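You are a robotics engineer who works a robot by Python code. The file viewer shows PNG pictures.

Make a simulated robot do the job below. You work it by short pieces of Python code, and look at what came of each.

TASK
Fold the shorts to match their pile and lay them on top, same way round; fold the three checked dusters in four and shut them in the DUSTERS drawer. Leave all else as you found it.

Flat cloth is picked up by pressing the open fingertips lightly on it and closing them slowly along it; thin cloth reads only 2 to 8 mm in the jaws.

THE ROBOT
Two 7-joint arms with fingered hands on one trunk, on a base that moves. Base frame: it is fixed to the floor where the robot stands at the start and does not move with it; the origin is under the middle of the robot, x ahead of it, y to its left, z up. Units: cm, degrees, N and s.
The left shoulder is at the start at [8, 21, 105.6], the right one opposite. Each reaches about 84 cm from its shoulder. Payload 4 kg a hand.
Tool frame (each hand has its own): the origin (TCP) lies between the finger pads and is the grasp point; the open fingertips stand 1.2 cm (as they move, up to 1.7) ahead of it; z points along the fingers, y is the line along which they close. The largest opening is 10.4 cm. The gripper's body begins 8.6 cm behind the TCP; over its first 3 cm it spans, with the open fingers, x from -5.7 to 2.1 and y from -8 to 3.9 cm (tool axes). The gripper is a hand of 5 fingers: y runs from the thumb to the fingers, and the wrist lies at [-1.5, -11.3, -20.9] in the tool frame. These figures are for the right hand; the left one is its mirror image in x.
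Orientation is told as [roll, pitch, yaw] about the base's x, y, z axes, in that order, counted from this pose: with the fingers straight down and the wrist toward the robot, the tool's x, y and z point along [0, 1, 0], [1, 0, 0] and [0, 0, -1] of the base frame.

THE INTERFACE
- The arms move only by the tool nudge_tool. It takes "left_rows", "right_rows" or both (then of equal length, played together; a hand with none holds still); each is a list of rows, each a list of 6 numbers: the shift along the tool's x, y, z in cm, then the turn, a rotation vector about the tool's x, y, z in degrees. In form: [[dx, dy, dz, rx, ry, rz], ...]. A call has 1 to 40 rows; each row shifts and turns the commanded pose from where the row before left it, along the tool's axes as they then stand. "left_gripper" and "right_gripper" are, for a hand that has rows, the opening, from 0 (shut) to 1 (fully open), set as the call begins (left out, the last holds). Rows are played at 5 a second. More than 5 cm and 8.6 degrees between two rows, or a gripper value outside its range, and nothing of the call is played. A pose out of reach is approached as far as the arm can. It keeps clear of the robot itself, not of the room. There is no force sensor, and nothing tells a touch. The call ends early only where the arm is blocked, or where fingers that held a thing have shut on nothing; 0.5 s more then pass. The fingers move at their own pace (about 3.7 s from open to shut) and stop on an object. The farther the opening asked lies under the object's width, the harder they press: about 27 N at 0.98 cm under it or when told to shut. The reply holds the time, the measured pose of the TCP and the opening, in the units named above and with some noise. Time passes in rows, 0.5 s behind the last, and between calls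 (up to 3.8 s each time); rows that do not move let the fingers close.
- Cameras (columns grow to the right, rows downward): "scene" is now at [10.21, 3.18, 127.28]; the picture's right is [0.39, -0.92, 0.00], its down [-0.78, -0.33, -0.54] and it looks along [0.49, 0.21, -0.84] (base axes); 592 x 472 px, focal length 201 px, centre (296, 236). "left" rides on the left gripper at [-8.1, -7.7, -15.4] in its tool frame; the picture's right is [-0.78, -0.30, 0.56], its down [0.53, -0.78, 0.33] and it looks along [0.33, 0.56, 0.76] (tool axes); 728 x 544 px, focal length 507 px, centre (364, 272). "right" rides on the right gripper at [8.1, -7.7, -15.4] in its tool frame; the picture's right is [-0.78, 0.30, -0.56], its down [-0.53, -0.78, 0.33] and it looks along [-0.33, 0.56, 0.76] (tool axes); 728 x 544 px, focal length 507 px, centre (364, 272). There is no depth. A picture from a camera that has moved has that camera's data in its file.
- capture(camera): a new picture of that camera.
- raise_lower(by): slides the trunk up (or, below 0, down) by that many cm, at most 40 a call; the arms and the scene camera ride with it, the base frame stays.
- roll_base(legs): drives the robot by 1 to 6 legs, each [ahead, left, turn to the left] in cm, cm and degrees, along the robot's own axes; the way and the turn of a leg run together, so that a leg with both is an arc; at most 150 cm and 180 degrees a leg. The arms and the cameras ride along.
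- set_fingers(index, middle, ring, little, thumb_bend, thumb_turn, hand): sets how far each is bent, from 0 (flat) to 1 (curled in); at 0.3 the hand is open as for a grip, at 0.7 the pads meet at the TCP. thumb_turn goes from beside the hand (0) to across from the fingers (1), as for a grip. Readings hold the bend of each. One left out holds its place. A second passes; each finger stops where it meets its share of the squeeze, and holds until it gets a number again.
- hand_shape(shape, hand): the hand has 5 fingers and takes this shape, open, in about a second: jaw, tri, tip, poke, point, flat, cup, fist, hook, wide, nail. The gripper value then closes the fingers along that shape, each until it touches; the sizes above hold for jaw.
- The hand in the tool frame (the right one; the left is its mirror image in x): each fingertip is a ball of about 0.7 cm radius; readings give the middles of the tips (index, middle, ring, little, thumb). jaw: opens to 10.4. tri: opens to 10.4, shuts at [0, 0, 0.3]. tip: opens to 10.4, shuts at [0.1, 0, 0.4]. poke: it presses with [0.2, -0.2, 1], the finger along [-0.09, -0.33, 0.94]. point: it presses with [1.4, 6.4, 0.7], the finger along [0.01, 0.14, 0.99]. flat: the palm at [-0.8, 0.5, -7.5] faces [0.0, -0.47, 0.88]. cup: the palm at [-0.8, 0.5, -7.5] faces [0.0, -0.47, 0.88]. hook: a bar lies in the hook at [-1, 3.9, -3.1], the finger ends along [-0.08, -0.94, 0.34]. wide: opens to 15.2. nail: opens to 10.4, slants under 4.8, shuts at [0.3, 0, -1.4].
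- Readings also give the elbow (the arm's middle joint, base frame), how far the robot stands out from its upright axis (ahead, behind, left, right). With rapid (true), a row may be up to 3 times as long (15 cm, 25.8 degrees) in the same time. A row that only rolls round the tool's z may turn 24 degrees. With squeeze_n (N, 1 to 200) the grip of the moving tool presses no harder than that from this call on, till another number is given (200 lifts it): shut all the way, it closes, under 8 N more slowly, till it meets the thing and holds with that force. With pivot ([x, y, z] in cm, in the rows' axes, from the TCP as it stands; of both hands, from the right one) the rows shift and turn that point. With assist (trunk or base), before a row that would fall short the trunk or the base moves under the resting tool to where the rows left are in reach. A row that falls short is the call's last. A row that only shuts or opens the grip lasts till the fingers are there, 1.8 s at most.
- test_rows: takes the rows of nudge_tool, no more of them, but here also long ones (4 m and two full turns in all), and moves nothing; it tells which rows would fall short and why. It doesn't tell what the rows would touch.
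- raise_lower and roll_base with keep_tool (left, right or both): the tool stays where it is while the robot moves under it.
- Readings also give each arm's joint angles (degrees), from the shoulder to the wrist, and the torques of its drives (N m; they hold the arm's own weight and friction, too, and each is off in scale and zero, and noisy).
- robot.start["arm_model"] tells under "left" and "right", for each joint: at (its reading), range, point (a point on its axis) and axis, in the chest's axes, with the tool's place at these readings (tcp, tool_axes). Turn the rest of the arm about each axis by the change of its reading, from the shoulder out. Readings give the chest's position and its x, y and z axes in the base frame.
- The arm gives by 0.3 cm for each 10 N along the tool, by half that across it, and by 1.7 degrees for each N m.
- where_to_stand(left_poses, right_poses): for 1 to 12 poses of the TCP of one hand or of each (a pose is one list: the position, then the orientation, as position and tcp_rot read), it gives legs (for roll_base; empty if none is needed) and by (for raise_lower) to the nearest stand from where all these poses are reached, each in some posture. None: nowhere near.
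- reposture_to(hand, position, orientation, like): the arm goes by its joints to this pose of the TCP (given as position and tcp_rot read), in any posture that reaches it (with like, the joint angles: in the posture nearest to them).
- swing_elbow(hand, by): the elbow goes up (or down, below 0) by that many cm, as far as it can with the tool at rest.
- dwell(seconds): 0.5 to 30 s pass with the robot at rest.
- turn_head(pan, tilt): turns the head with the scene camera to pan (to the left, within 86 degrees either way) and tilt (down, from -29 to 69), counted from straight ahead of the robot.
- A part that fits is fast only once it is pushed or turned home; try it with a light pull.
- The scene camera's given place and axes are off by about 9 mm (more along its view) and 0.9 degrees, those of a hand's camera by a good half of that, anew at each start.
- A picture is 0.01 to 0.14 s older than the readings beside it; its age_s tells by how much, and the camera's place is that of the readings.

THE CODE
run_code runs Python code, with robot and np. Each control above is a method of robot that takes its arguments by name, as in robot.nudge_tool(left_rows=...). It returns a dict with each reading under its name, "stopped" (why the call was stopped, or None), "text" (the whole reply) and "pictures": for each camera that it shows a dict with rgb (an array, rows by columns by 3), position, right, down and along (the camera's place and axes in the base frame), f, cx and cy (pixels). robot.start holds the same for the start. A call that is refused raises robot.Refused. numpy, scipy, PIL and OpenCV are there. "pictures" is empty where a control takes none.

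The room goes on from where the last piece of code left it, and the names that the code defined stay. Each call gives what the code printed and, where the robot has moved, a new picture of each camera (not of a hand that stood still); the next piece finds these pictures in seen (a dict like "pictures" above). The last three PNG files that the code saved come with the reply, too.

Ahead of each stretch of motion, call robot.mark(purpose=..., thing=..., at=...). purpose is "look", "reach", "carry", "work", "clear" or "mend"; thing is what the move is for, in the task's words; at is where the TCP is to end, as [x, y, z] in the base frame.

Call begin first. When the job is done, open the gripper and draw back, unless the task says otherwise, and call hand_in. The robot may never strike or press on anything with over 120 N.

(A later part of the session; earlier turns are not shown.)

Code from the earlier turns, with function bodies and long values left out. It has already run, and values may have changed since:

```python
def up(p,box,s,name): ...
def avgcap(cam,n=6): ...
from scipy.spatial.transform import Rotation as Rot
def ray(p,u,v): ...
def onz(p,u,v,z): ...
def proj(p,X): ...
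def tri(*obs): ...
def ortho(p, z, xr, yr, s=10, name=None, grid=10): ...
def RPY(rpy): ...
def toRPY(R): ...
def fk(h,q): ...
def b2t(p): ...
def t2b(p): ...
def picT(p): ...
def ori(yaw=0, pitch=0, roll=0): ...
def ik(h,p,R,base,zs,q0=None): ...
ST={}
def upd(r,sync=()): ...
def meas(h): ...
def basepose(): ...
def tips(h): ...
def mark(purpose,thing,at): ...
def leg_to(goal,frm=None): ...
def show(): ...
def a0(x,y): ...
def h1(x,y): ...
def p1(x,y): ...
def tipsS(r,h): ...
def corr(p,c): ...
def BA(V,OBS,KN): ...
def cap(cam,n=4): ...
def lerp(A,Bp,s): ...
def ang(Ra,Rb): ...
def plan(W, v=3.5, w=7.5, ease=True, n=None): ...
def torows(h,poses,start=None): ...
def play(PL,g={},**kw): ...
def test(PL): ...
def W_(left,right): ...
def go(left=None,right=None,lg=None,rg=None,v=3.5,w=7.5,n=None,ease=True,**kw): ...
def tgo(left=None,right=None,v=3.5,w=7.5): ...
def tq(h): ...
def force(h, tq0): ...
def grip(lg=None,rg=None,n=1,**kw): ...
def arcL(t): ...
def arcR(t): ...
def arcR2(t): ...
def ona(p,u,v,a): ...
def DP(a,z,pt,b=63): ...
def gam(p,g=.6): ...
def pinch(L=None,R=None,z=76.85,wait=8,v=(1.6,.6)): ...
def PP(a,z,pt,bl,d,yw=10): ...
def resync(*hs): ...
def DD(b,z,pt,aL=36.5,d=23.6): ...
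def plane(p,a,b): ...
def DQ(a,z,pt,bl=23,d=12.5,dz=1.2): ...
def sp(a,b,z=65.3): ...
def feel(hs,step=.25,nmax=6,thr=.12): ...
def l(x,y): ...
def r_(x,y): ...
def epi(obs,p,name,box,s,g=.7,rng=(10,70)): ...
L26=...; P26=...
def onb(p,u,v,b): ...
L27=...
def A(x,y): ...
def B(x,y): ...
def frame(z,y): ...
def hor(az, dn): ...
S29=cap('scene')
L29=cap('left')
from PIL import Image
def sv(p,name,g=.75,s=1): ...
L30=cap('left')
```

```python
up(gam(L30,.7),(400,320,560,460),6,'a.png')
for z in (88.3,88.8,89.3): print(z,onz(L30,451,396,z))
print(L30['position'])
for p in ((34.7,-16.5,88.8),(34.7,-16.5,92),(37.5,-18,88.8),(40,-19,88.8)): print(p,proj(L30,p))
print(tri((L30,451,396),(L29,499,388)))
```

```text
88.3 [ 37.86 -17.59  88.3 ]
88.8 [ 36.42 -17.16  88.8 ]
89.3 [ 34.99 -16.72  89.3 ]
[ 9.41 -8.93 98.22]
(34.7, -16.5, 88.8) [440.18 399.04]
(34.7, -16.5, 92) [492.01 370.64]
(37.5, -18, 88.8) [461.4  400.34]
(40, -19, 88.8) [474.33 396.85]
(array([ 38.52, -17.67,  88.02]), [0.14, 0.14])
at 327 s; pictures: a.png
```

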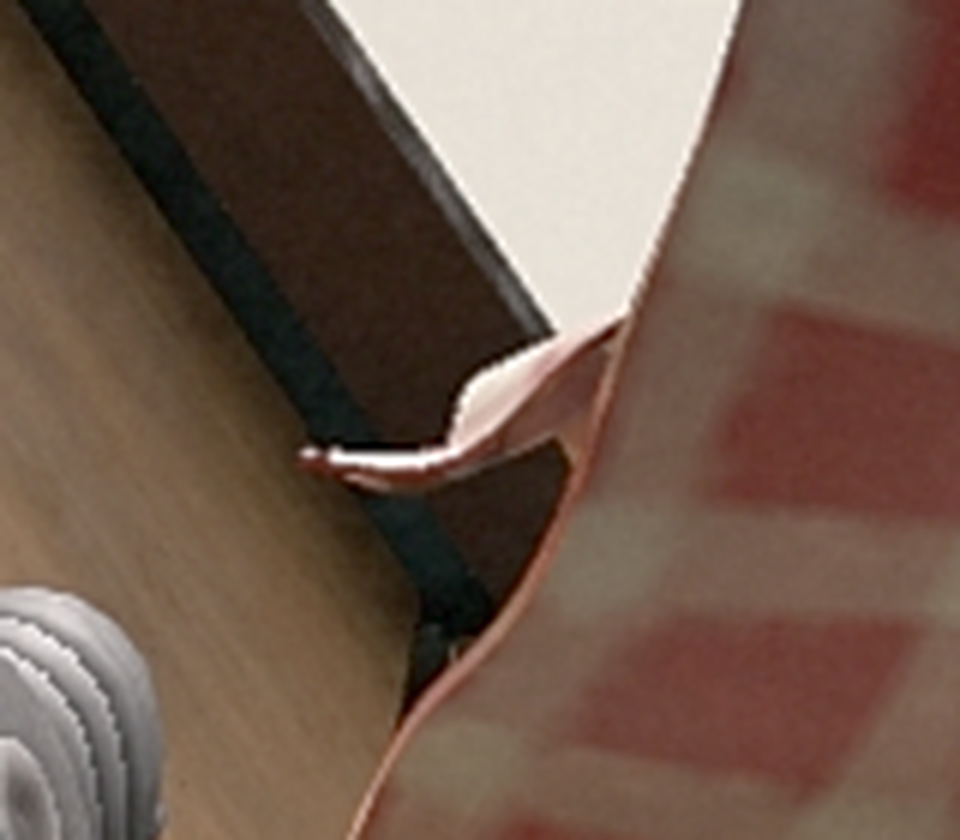

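```python
LH=hor(-42,-4)
print(tgo(left=[((33,-14.8,90.4),LH),((37.2,-17.8,90.6),LH)])['text'][:60])
go(left=[((33,-14.8,90.4),LH)],lg=.36,v=2,w=5)
L31=cap('left'); S31=cap('scene'); sv(L31,'a.png'); show()
print(proj(L31,[[36,-17,88.9]]))
```

```text
TEST 5 rows: every row is in reach
left fingertips at the last pose, as now bent (base frame): [[83.6, 2.1, 91.4], [83.7, 2.0, 89.7], [83.6, 2.2, 88.1], [83.1, 3.2, 86.4], [79.0, -1.6, 90.8]]
every row is in reach
left fingertips at the last pose, as n
t 327.9 base [-12.92 -50.09  25.  ] chest z 129.28
left [ 33.03 -14.81  90.57] z [ 0.74 -0.67  0.07] y [0.67 0.74 0.01] w 3.89 err [ 0.03 -0.01  0.17] q [ 24.  10. -16.  53. 126. -49. -39.] elb [-12.95 -24.99  99.4 ]
right [ 35.98 -21.02 124.11] z [ 0.38  0.37 -0.85] y [0.6  0.6  0.53] w 0.0 err [-0.02 -0.02  0.11] q [-35.  51.   4. 100. -13. -82.   4.] elb [ 13.99 -46.95 108.7 ]
[[376.12 388.98]]
at 329 s; pictures: scene, left, a.png
```

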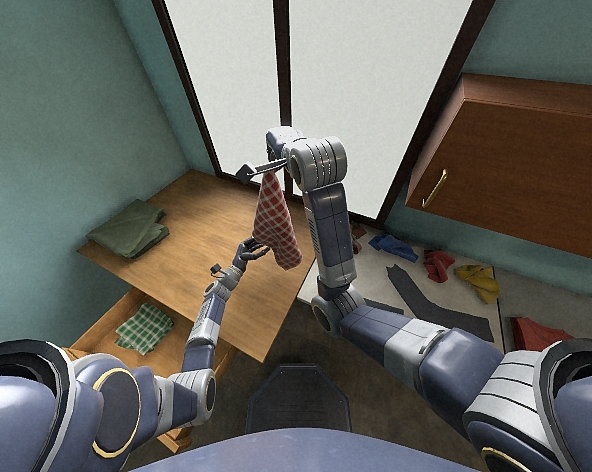

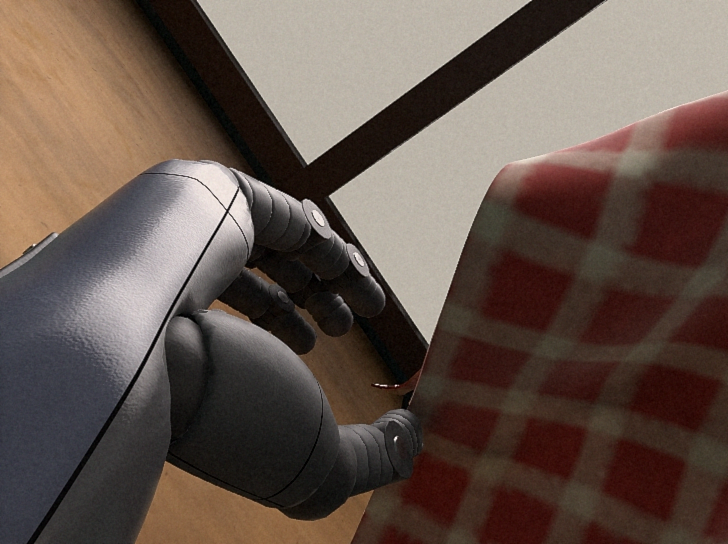

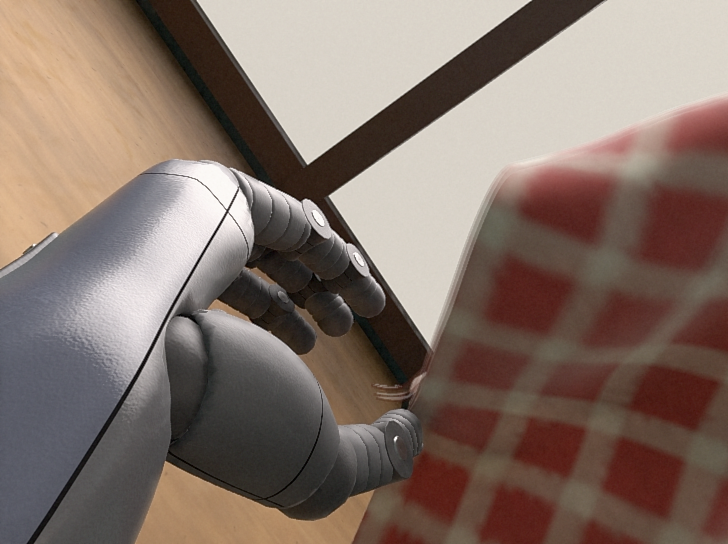

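```python
go(left=[((37.2,-17.7,90.6),LH)],v=1.4)
L32=cap('left',1); up(gam(L32,.6),(280,260,520,500),4,'a.png')
grip(lg=0,n=3)
L33=cap('left',1); up(gam(L33,.6),(280,260,520,500),4,'b.png'); show()
```

```text
t 334.2 base [-12.92 -50.09  25.  ] chest z 129.28
left [ 37.19 -17.76  90.72] z [ 0.74 -0.67  0.07] y [0.67 0.74 0.01] w 0.0 err [-0.01 -0.06  0.12] q [ 14.  14. -16.  49. 136. -43. -46.] elb [-10.96 -24.08  99.7 ]
right [ 35.95 -21.04 124.11] z [ 0.38  0.37 -0.85] y [0.6  0.6  0.53] w 0.0 err [-0.05 -0.04  0.11] q [-35.  51.   4. 100. -13. -82.   4.] elb [ 13.99 -46.95 108.7 ]
at 335 s; pictures: scene, left, a.png, b.png
```

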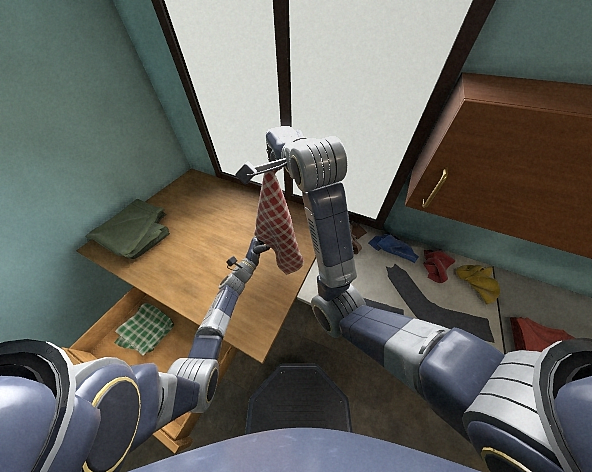

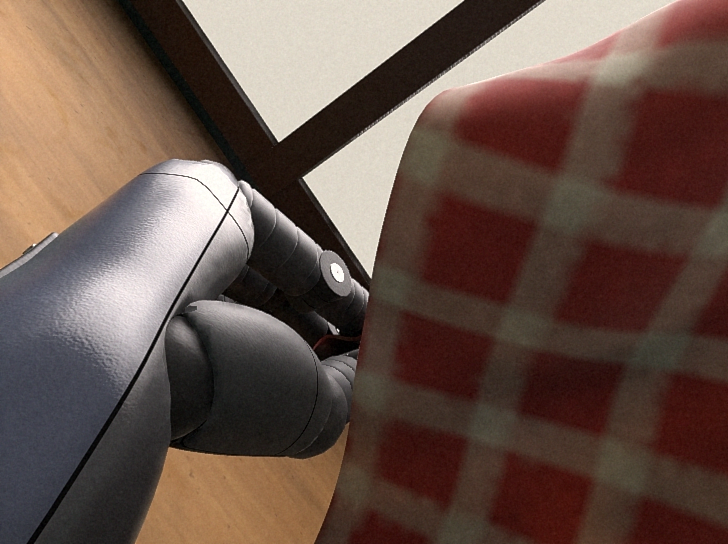

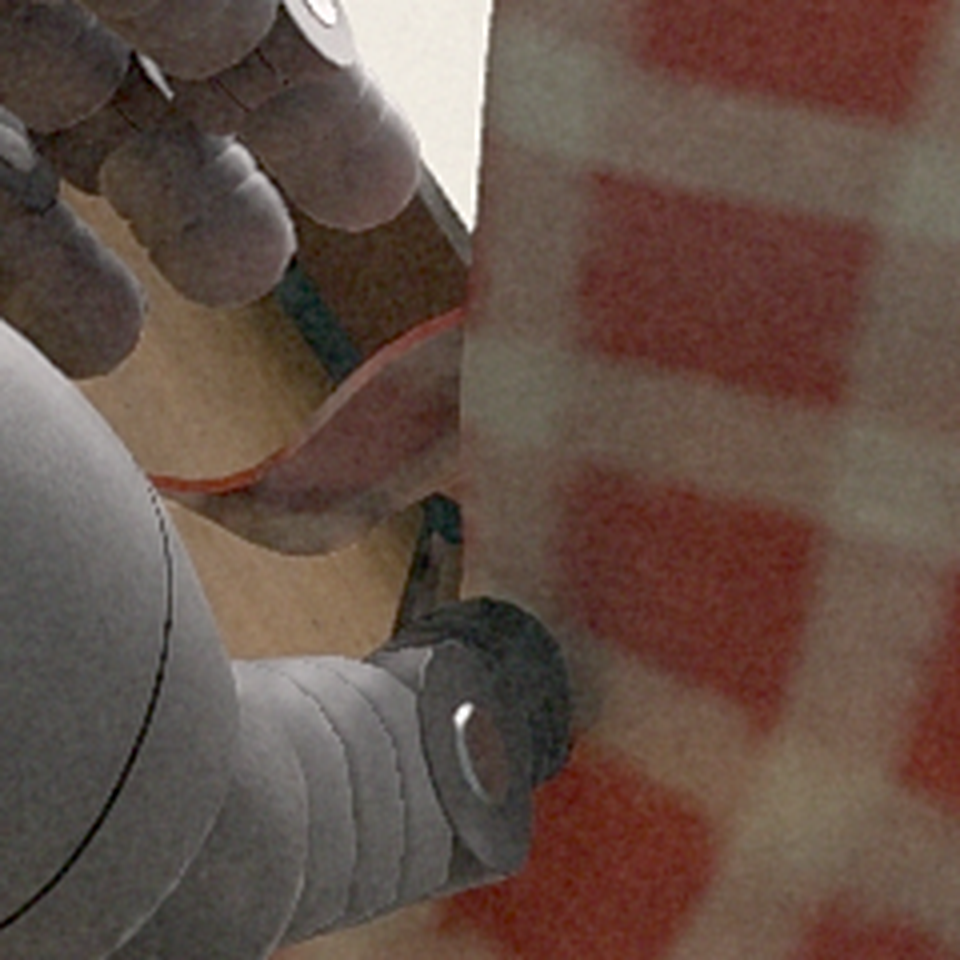

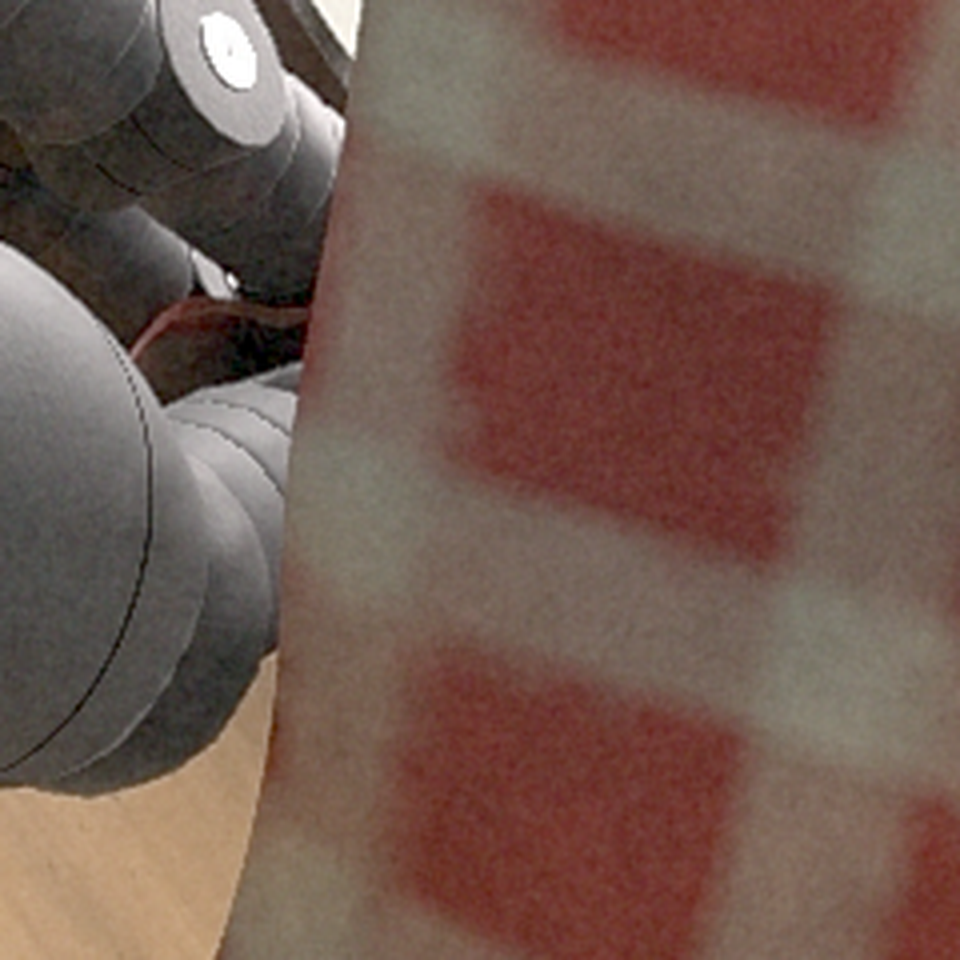

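```python
from scipy.spatial.transform import Slerp
def sl(R0,R1,t): return Slerp([0,1],Rot.from_matrix([R0,R1]))(t).as_matrix()
LF=ori(-42,10)
Lw=[((39.5,-17,92),LH),((41,-14.5,95),sl(LH,LF,.15)),((40.1,-8.2,102.6),sl(LH,LF,.55)),((38.6,-3.4,113),LF)]
Rw=[((35,-21.5,124),ori(95,32)),((30,-23,124),ori(112,32)),((20,-25,121),ori(115,28)),((14,-24,113),ori(115,20))]
for l,r in zip(Lw,Rw): print(np.linalg.norm(np.subtract(l[0],r[0])))
print(tgo(left=Lw,right=Rw)['text'][:700])
```

```text
32.626676202150904
32.159757461772
32.01265374816653
32.08613407688748
TEST 24 rows: every row is in reach
left fingertips at the last pose, as now bent (base frame): [[84.3, 13.5, 112.8], [85.5, 15.1, 112.8], [86.7, 16.2, 113.2], [87.9, 17.2, 114.4], [84.6, 14.6, 113.1]]
right fingertips at the last pose, as now bent (base frame): [[56.3, -1.9, 112.7], [58.1, -1.4, 112.6], [59.9, -1.5, 113.0], [61.4, -1.2, 114.2], [57.3, -2.6, 112.5]]
every row is in reach
left fingertips at the last pose, as now bent (base frame): [[84.3, 13.5, 112.8], [85.5, 15.1, 112.8], [86.7, 16.2, 113.2], [87.9, 17.2, 114.4], [84.6, 14.6, 113.1]]
right fingertips at the last pose, as now bent (base frame): [[56.3, -1.9, 112.7], [58.1, -1.4, 112.6], [59.9, -1.5, 113.0], [61.4, -1.2, 114.2], [57.3, -2.6, 112.5]]
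at 336 s; pictures: scene
```

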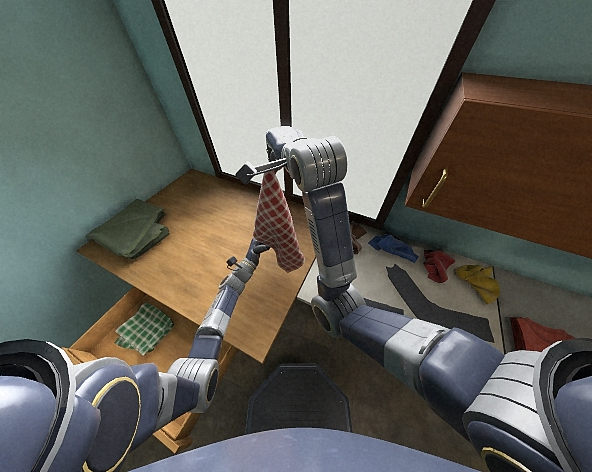

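```python
mark('work','red checked duster',(38.6,-3.4,113))
go(left=Lw,right=Rw,v=2.8,w=7)
S34=cap('scene'); L34=cap('left'); R34=cap('right'); up(gam(S34,.8),(160,130,400,330),4,'a.png'); show()
```

```text
t 341.8 base [-12.92 -50.09  25.  ] chest z 129.21
left [ 38.48  -3.5  113.25] z [ 0.13 -0.12 -0.98] y [ 0.73 -0.66  0.17] w 0.0 err [-0.12 -0.1   0.25] q [ 28.  81. -48.  37.  92. -85. -64.] elb [  1.75  -3.58 123.  ]
right [ 14.1  -23.97 113.01] z [-0.14  0.31 -0.94] y [-0.4   0.85  0.34] w 0.0 err [0.1  0.03 0.01] q [-23.  36.  -6. 107.  51. -99. -31.] elb [ 14.04 -54.02 103.9 ]
at 344 s; pictures: scene, right, left, a.png
```

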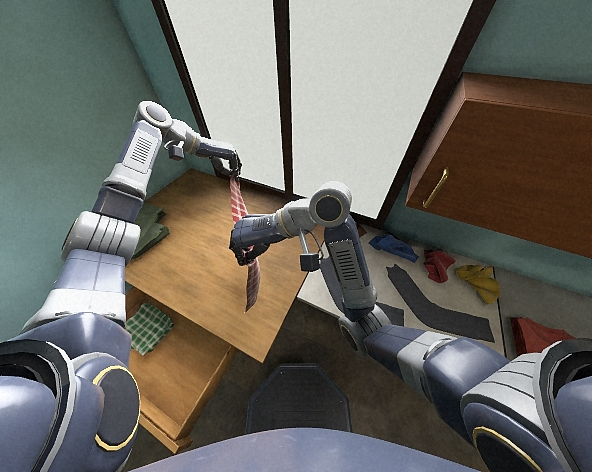

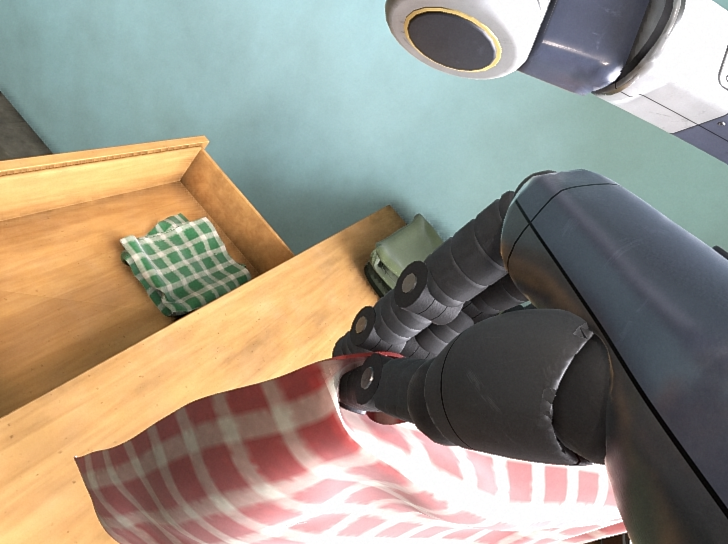

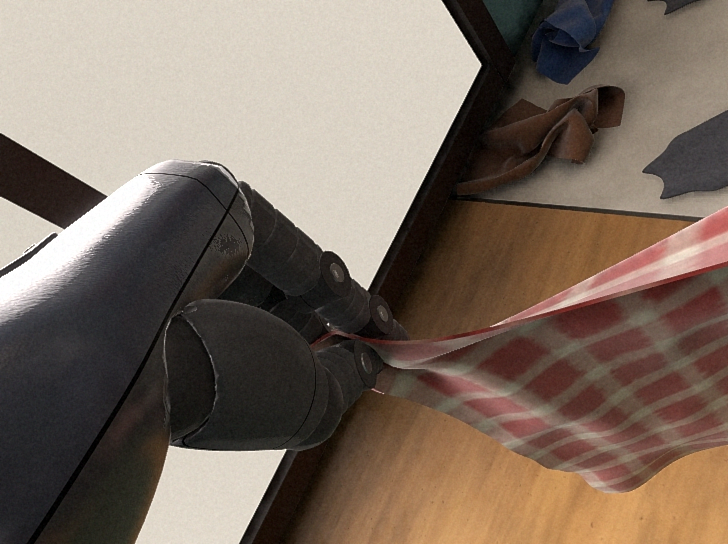

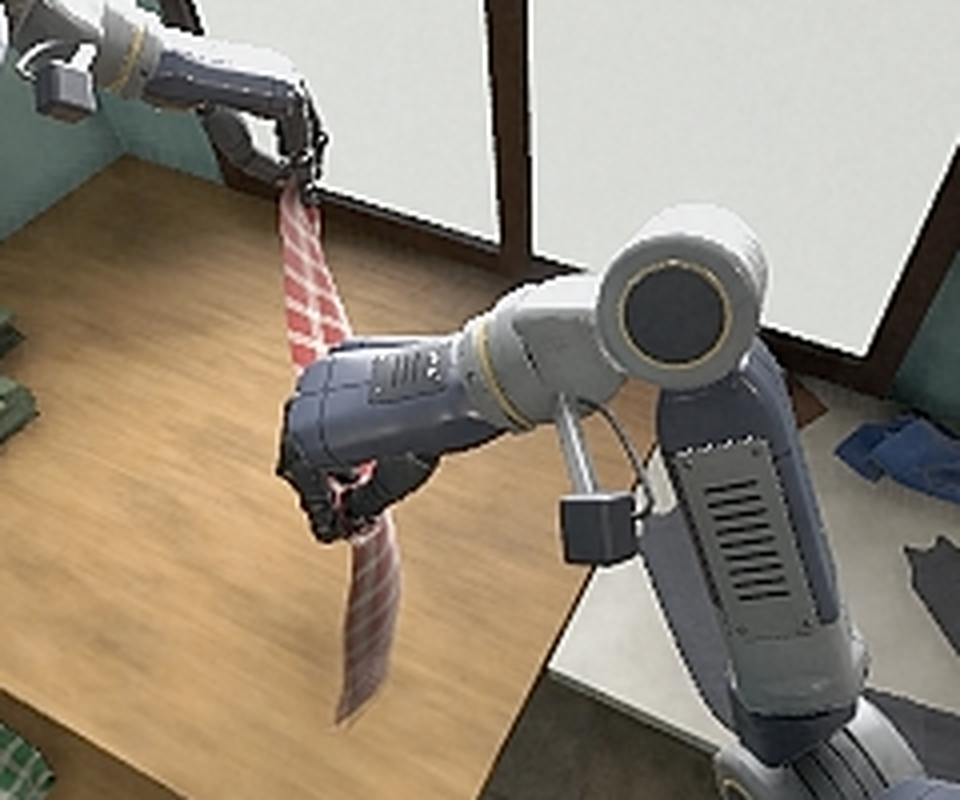

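```python
X,e=tri((R34,76,457),(S34,244.3,311.5)); print(X,e,np.linalg.norm(X-meas('right')[0]))
for z in (80,82,84,86): print(z,onz(L34,372,390,z),onz(L34,620,490,z))
up(gam(L34,.6),(280,260,728,544),2.5,'a.png'); up(gam(R34,1.2),(40,320,728,544),1.8,'b.png')
print({k:ST[k] for k in ST if 'stand' in k or 'out' in k})
```

```text
[  7.88 -22.7   91.4 ] [0.16, 0.16] 22.523856801115127
80 [66.66 -2.95 80.  ] [38.4  -4.52 80.  ]
82 [64.91 -2.92 82.  ] [37.85 -4.43 82.  ]
84 [63.17 -2.9  84.  ] [37.31 -4.34 84.  ]
86 [61.42 -2.88 86.  ] [36.77 -4.25 86.  ]
{'stands out': [73.0, 27.0, 44.0, 29.0], "left joints allow a turn about the tool's z of": [20.0, -170.0], "right joints allow a turn about the tool's z of": [90.0, -170.0]}
at 344 s; pictures: a.png, b.png
```

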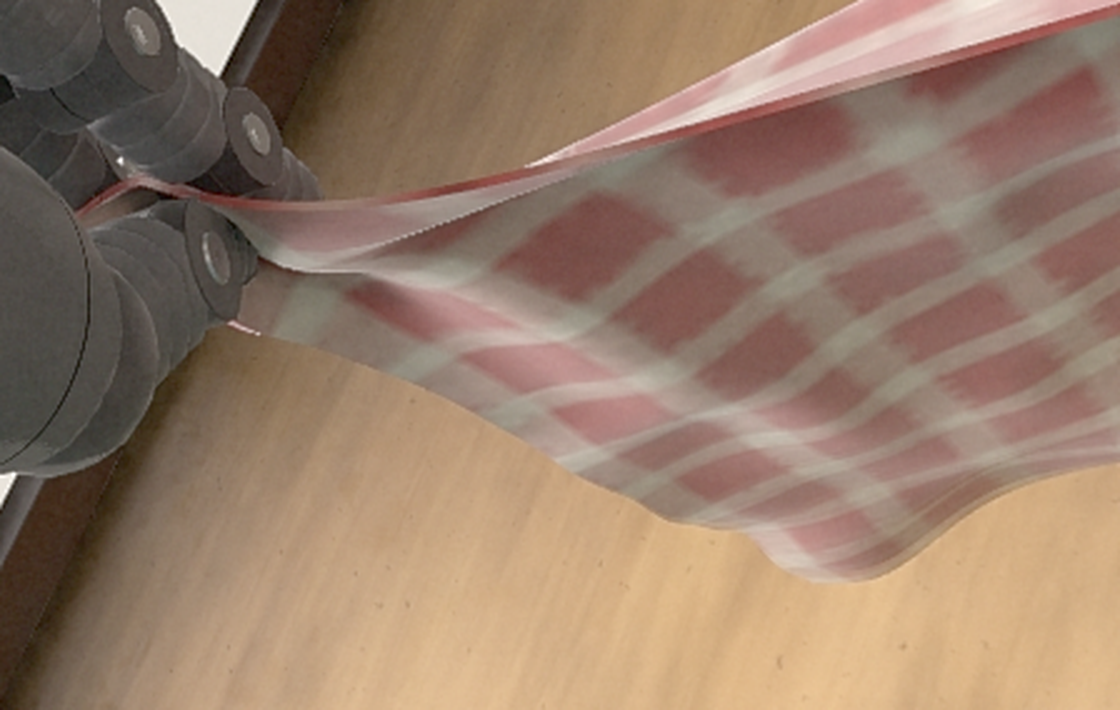

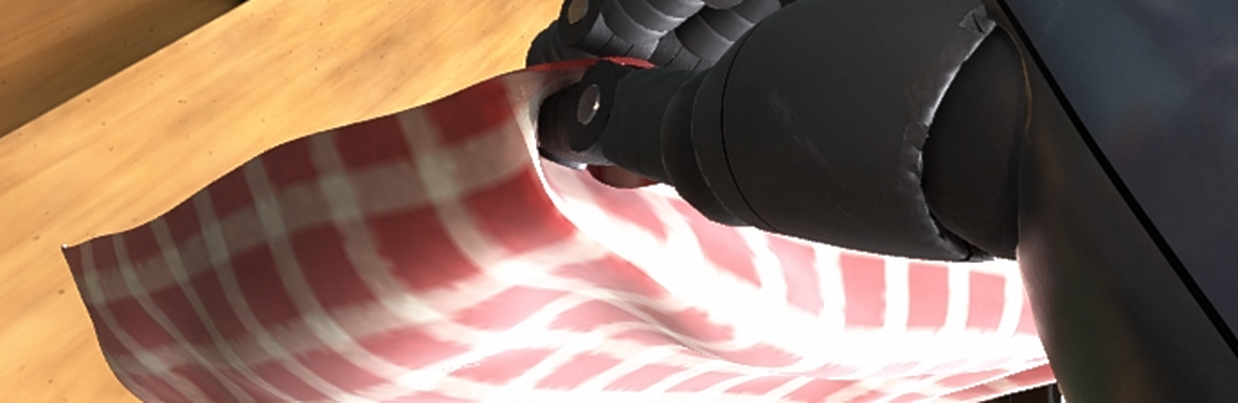

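```python
for z in (86,88,90): print(z,onz(L34,548,468,z),onz(L34,620,490,z))
psi=70; U=np.array([np.cos(np.radians(psi)),np.sin(np.radians(psi)),0]); Nn=np.array([-U[1],U[0],0])
def EP(s,z,pl,pr,d=32.3,o=(8,-19),yl=-14,yr=148):
    R0=np.array([o[0],o[1],z])-s*Nn
    return (R0+d*U,ori(yl,pl)),(R0,ori(yr,pr))
def both(ps): return dict(left=[p[0] for p in ps],right=[p[1] for p in ps])
for dz in (12,16):
    ps=[EP(0,113,10,15),EP(0,100+dz,10,15),EP(10,94+dz,5,15),EP(21,88+dz,5,15),EP(17,86+dz,15,0),EP(12,82+dz,25,-15),EP(8,77.6+dz,30,-22)]
    t=tgo(**both(ps))['text']; print(dz,t[:500] if 'every' not in t else 'ok')
```

```text
86 [41.87 -3.47 86.  ] [36.77 -4.25 86.  ]
88 [41.08 -3.42 88.  ] [36.22 -4.16 88.  ]
90 [40.29 -3.37 90.  ] [35.68 -4.07 90.  ]
TEST 21 rows: every row is in reach
left fingertips at the last pose, as now bent (base frame): [[74.9, 27.2, 89.5], [75.6, 29.3, 89.4], [75.7, 30.7, 89.7], [75.9, 32.3, 90.9], [75.0, 28.2, 90.0]]
right fingertips at the last pose, as now bent (base frame): [[58.5, -0.6, 89.0], [59.8, 0.7, 88.9], [61.0, 1.9, 89.7], [61.5, 3.5, 90.7], [59.5, -0.6, 89.4]]
12 ok
TEST 22 rows: every row is in reach
left fingertips at the last pose, as now bent (base frame): [[74.9, 27.2, 93.5], [75.6, 29.3, 93.5], [75.7, 30.7, 93.8], [75.9, 32.3, 94.9], [75.0, 28.2, 94.1]]
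right fingertips at the last pose, as now bent (base frame): [[58.5, -0.7, 93.0], [59.8, 0.6, 93.0], [61.0, 1.8, 93.7], [61.5, 3.4, 94.7], [59.6, -0.7, 93.4]]
16 ok
at 344 s; pictures: scene
```

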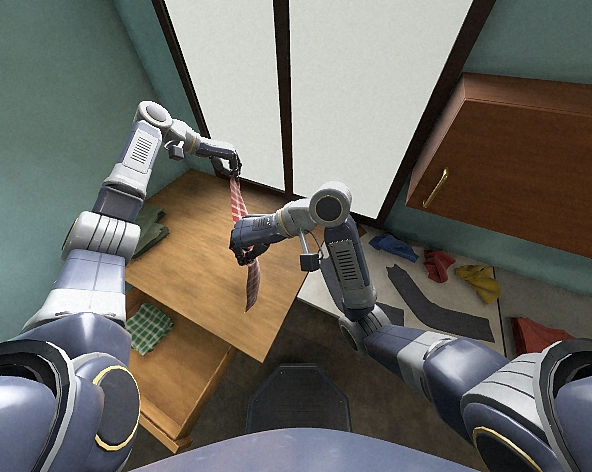

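```python
mark('work','red checked duster',EP(21,88,5,15)[1][0])
go(**both([EP(0,113,10,15)]),v=3)
r=robot.raise_lower(by=-12); upd(r); resync()
S35=cap('scene'); L35=cap('left'); R35=cap('right'); up(gam(S35,.8),(120,130,360,330),4,'a.png'); show()
```

```text
t 348.2 base [-12.92 -50.08  25.  ] chest z 117.26
left [ 18.93  11.25 101.24] z [ 0.17 -0.05 -0.98] y [ 0.95 -0.24  0.18] w 0.0 err [0. 0. 0.] q [ 65.  70. -47.  66.  88. -86. -48.] elb [-16.13  -0.29 105.6 ]
right [  8.01 -18.9  101.1 ] z [-0.21  0.14 -0.97] y [-0.82  0.51  0.26] w 0.0 err [0. 0. 0.] q [ -31.   53.  -11.   79.   64. -105.  -51.] elb [ 15.96 -47.26  97.6 ]
at 350 s; pictures: scene, right, left, a.png
```

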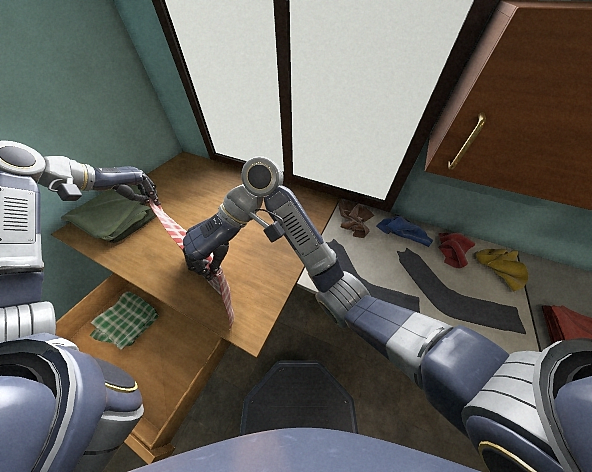

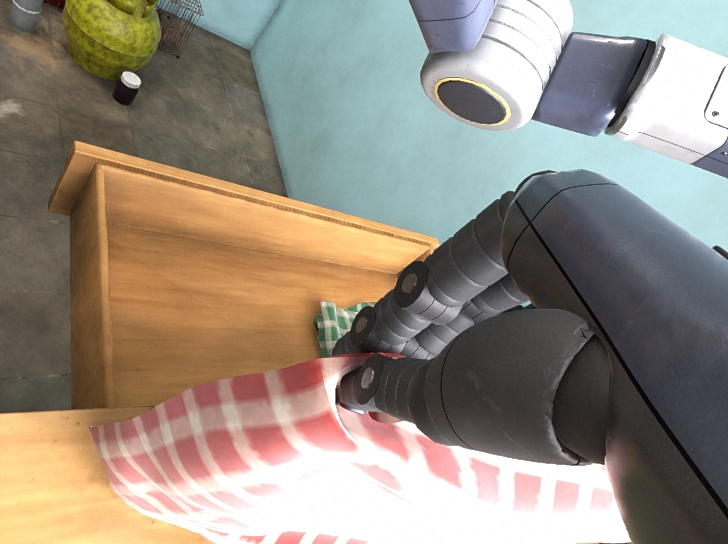

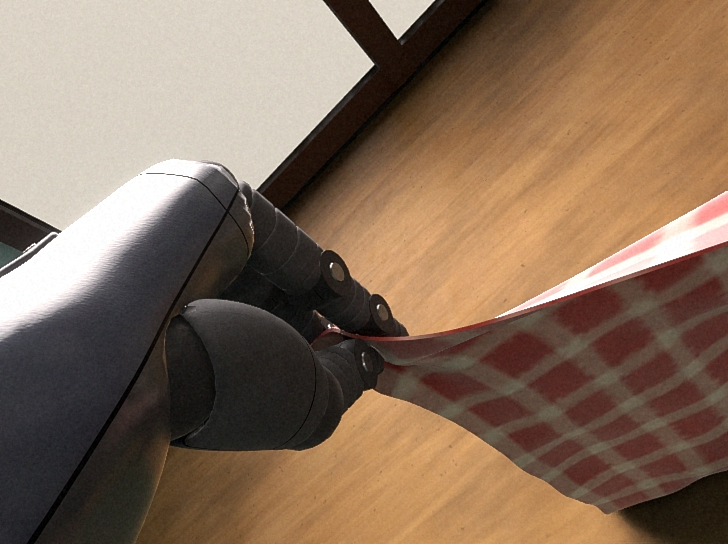

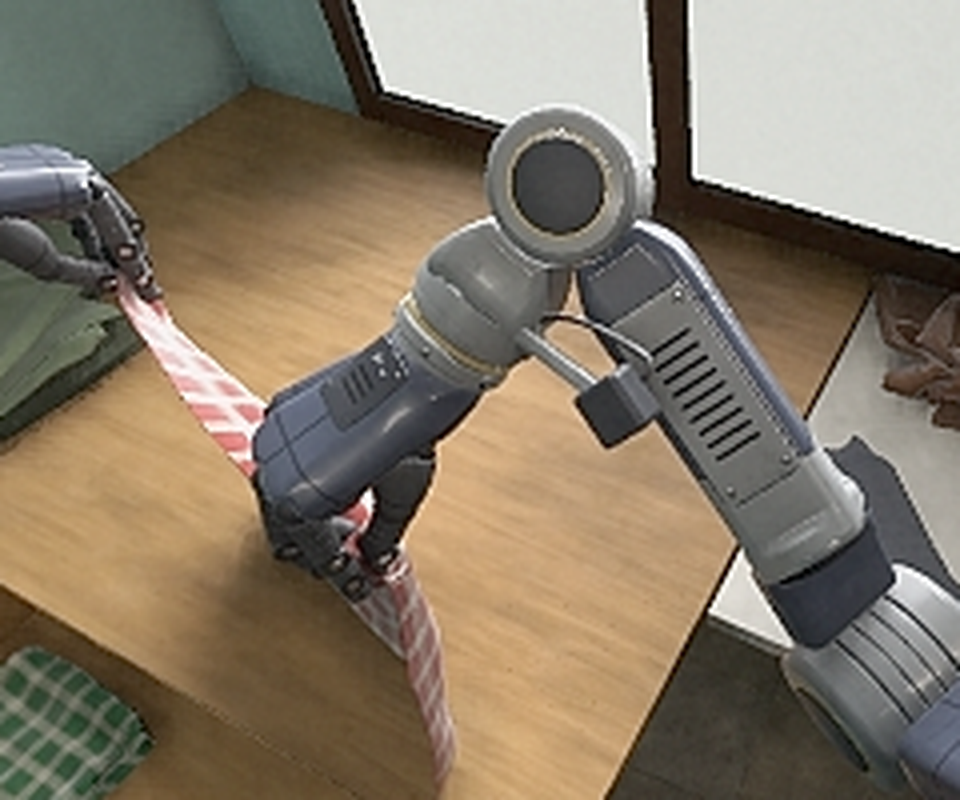

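```python
go(**both([EP(5,98.5,8,15),EP(13,92.5,5,15),EP(21,88.5,5,15)]),v=2.5)
S36=cap('scene'); L36=cap('left'); R36=cap('right'); ortho(gam(S36,.8),76.2,(-5,50),(-35,25),14,'a.png',5); show()
```

```text
t 352.4 base [-12.92 -50.09  25.  ] chest z 117.29
left [38.75  4.13 88.27] z [ 0.08 -0.02 -1.  ] y [ 0.97 -0.24  0.08] w 0.0 err [-0.03 -0.04 -0.23] q [ 32.  69. -54.  38.  78. -63. -48.] elb [ -1.02  -3.99 105.5 ]
right [ 27.67 -26.29  88.46] z [-0.22  0.14 -0.97] y [-0.82  0.51  0.26] w 0.0 err [-0.06 -0.11 -0.04] q [  -8.   51.  -14.   54.   65. -109.  -87.] elb [ 21.88 -54.36  96.9 ]
at 352 s; pictures: scene, right, left, a.png
```

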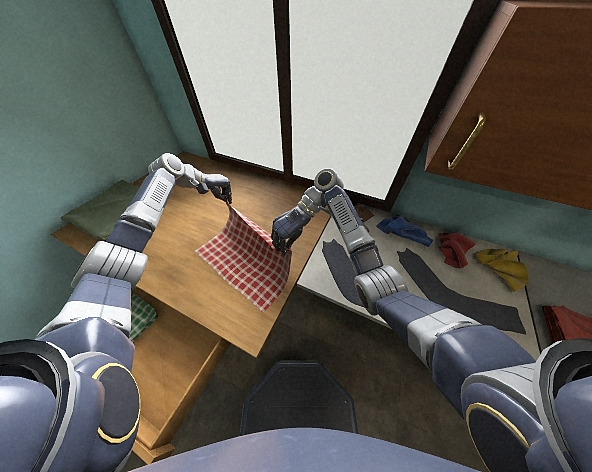

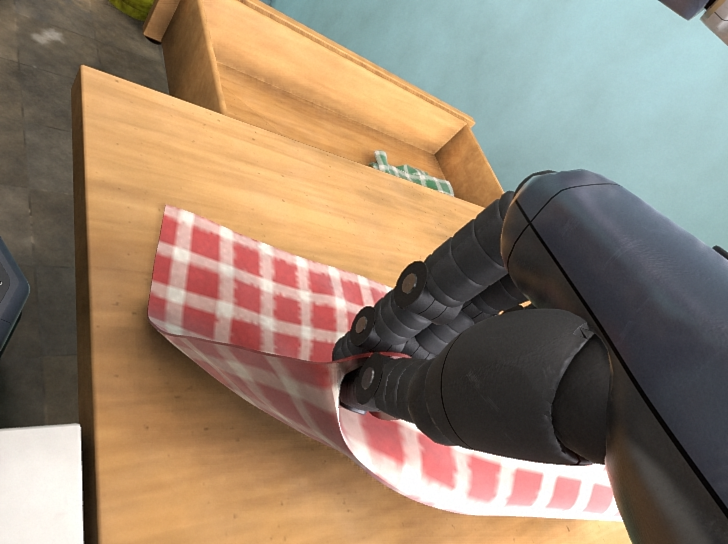

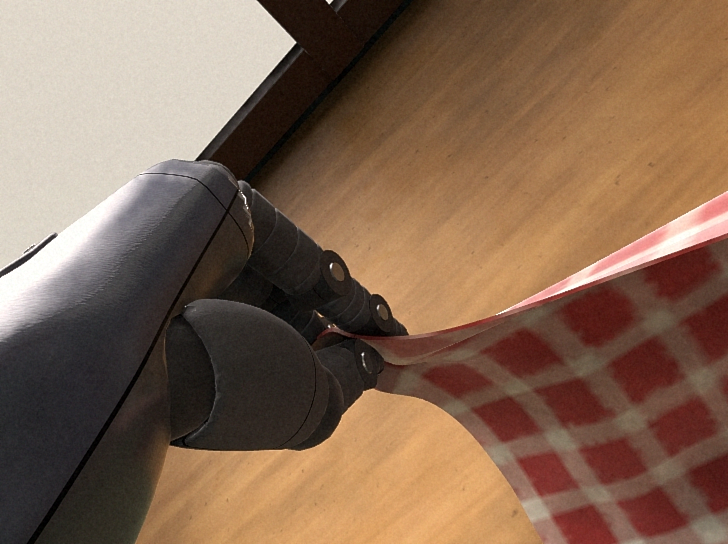

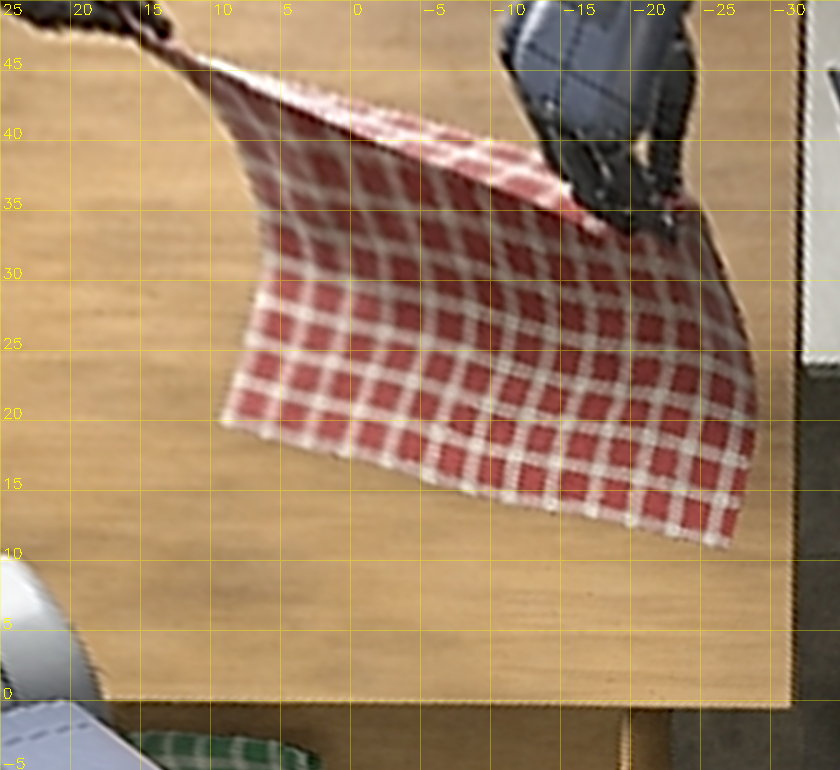

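```python
E0=onz(R36,165,205,76.2); print('E0 hand cam',E0)
up(gam(R36,1.1),(130,180,470,470),3,'a.png')
E0=np.array([10.8,-27.2,76]);E1=np.array([20,9.3,76]); U=(E1-E0)/np.linalg.norm(E1-E0); Fw=np.array([U[1],-U[0],0])
def FP(s,h,pl,pr,yl=-14,yr=150,oR=3.1,oL=2.0): return (E1-oL*U+s*Fw+[0,0,h],ori(yl,pl)),(E0+oR*U+s*Fw+[0,0,h],ori(yr,pr))
ps=[FP(13.5,11.3,12,5),FP(8.5,8.5,22,-10),FP(4.5,5,30,-20),FP(2.2,2.2,35,-25)]
t=tgo(**both(ps))['text']; print(t[:500] if 'every' not in t else 'ok')
```

```text
E0 hand cam [ 10.76 -26.81  76.2 ]
TEST 8 rows: every row is in reach
left fingertips at the last pose, as now bent (base frame): [[69.9, 26.4, 77.9], [70.4, 28.4, 77.8], [70.6, 29.9, 78.1], [70.7, 31.5, 79.2], [69.8, 27.5, 78.4]]
right fingertips at the last pose, as now bent (base frame): [[56.1, -3.7, 77.5], [57.4, -2.3, 77.4], [58.5, -1.0, 78.1], [58.9, 0.6, 79.1], [57.2, -3.6, 77.9]]
ok
at 352 s; pictures: scene, a.png
```

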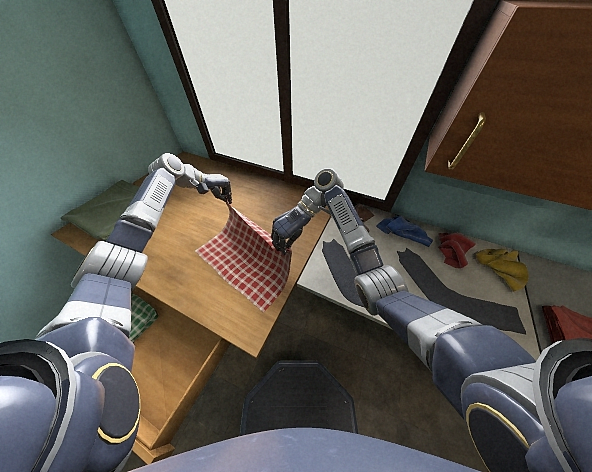

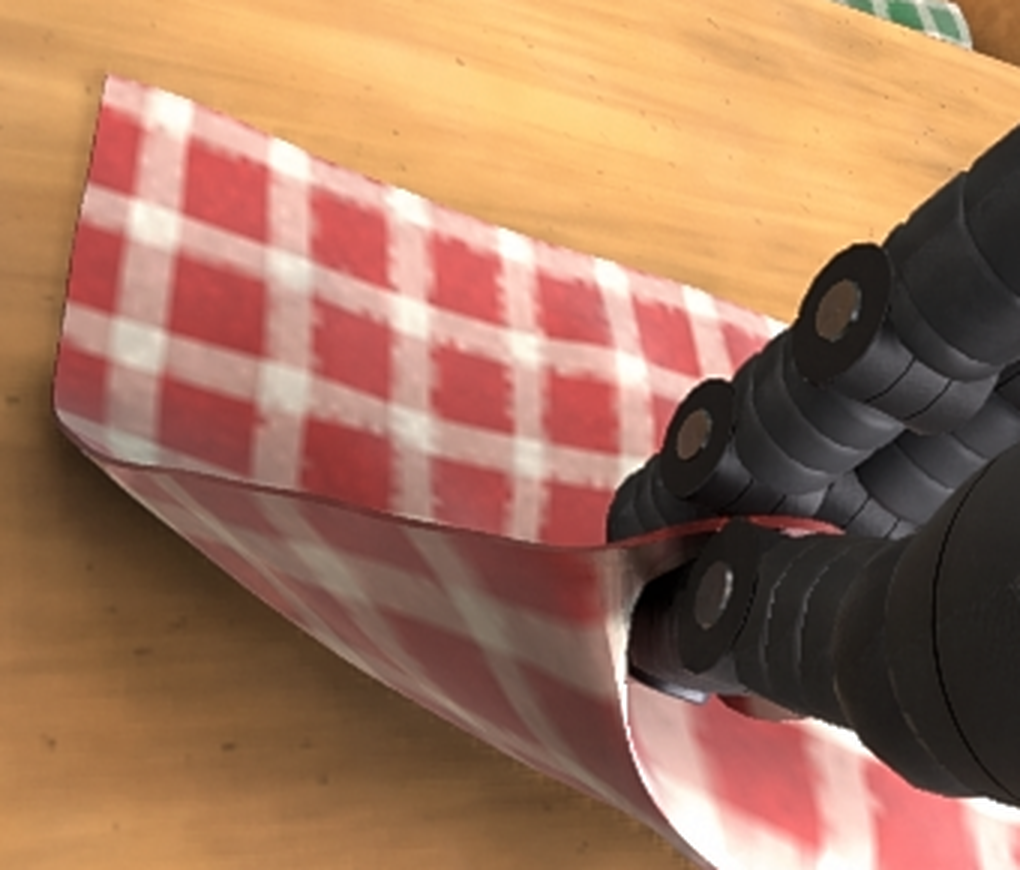

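```python
ps=[FP(13.5,11.3,12,5,oR=2.8),FP(8.5,8.5,22,-10,oR=2.5),FP(4.5,5,30,-20,oR=2.3),FP(2.6,3,35,-25,oR=2.3)]
mark('work','red checked duster',FP(2.2,2.2,35,-25)[1][0])
go(**both(ps),v=2.2)
S37=cap('scene'); L37=cap('left'); R37=cap('right'); ortho(gam(S37,.8),76.2,(-5,50),(-35,25),14,'a.png',5); show()
```

```text
t 355.1 base [-12.92 -50.09  25.  ] chest z 117.28
left [21.95  6.48 78.7 ] z [ 0.55 -0.14 -0.82] y [ 0.8  -0.2   0.57] w 0.0 err [-0.08 -0.25 -0.3 ] q [ 64.  36. -42.  52.  97. -69. -92.] elb [-15.68 -11.44  92.2 ]
right [ 13.9  -25.58  79.14] z [ 0.37 -0.2  -0.91] y [-0.79  0.45 -0.42] w 0.0 err [0.02 0.03 0.14] q [ -25.   38.  -37.   76.   34. -100.  -61.] elb [ 15.08 -53.56  92.7 ]
at 355 s; pictures: scene, right, left, a.png
```

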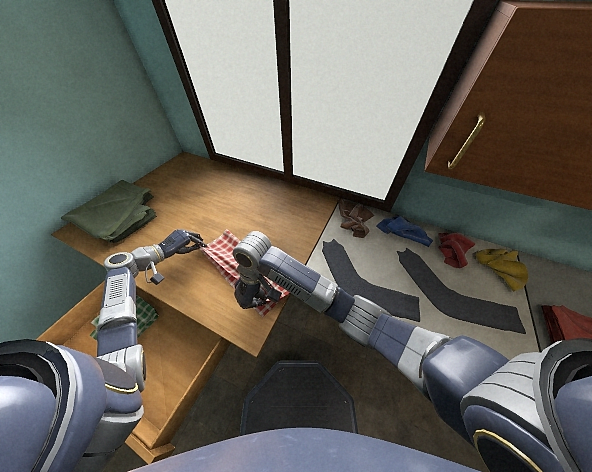

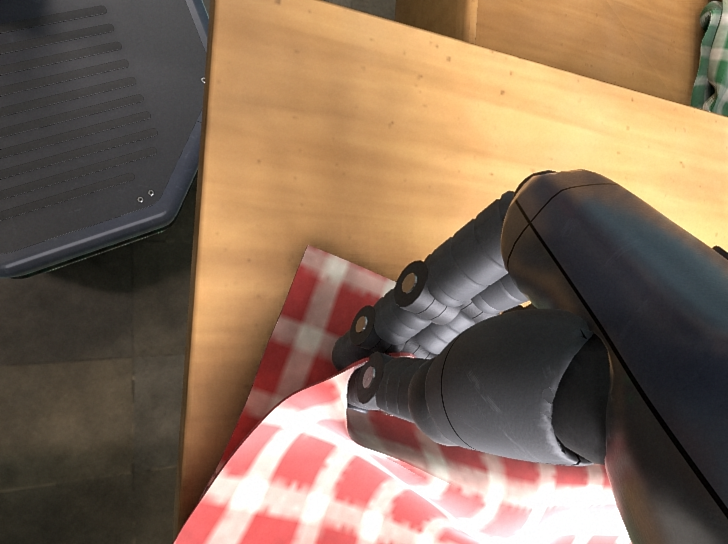

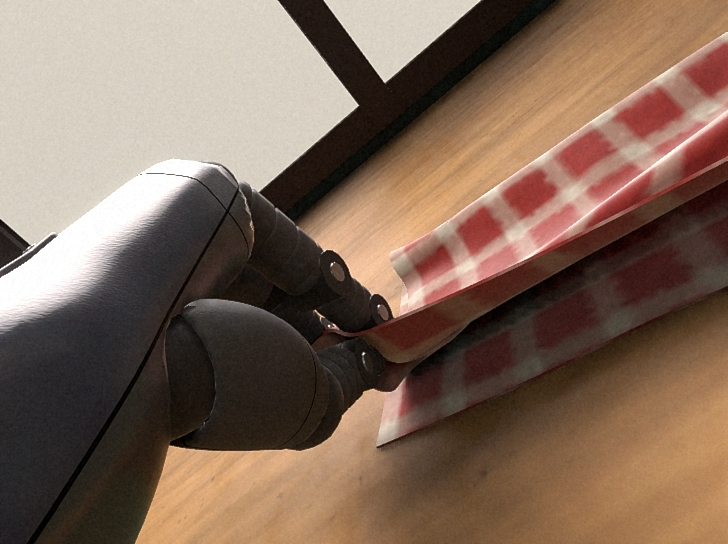

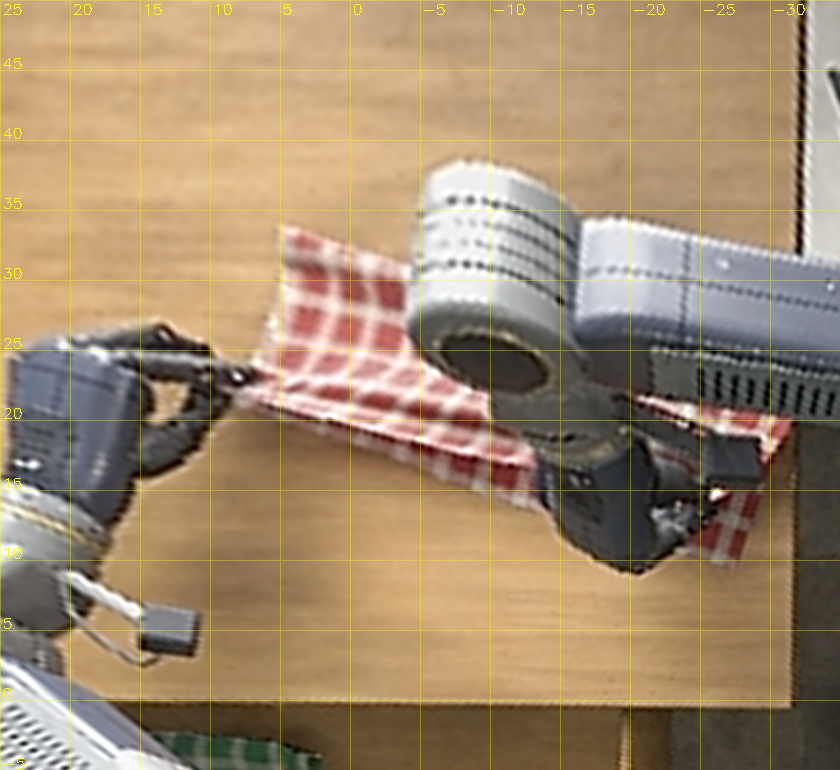

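```python
e0=onz(R37,308,246,76.2); e1=onz(L37,377,447,76.2); print(e0,e1,np.linalg.norm(e1-e0))
print('fold left end',onz(L37,391,252,77.5),onz(L37,391,252,77))
ortho(gam(R37,1),76.2,(3,28),(-34,-12),30,'a.png',2); ortho(gam(L37,.7),76.2,(14,38),(-10,14),30,'b.png',2)
```

```text
[  9.35 -27.17  76.2 ] [20.95  8.29 76.2 ] 37.30459143170136
fold left end [33.45  3.81 77.5 ] [34.92  3.88 77.  ]
at 355 s; pictures: a.png, b.png
```

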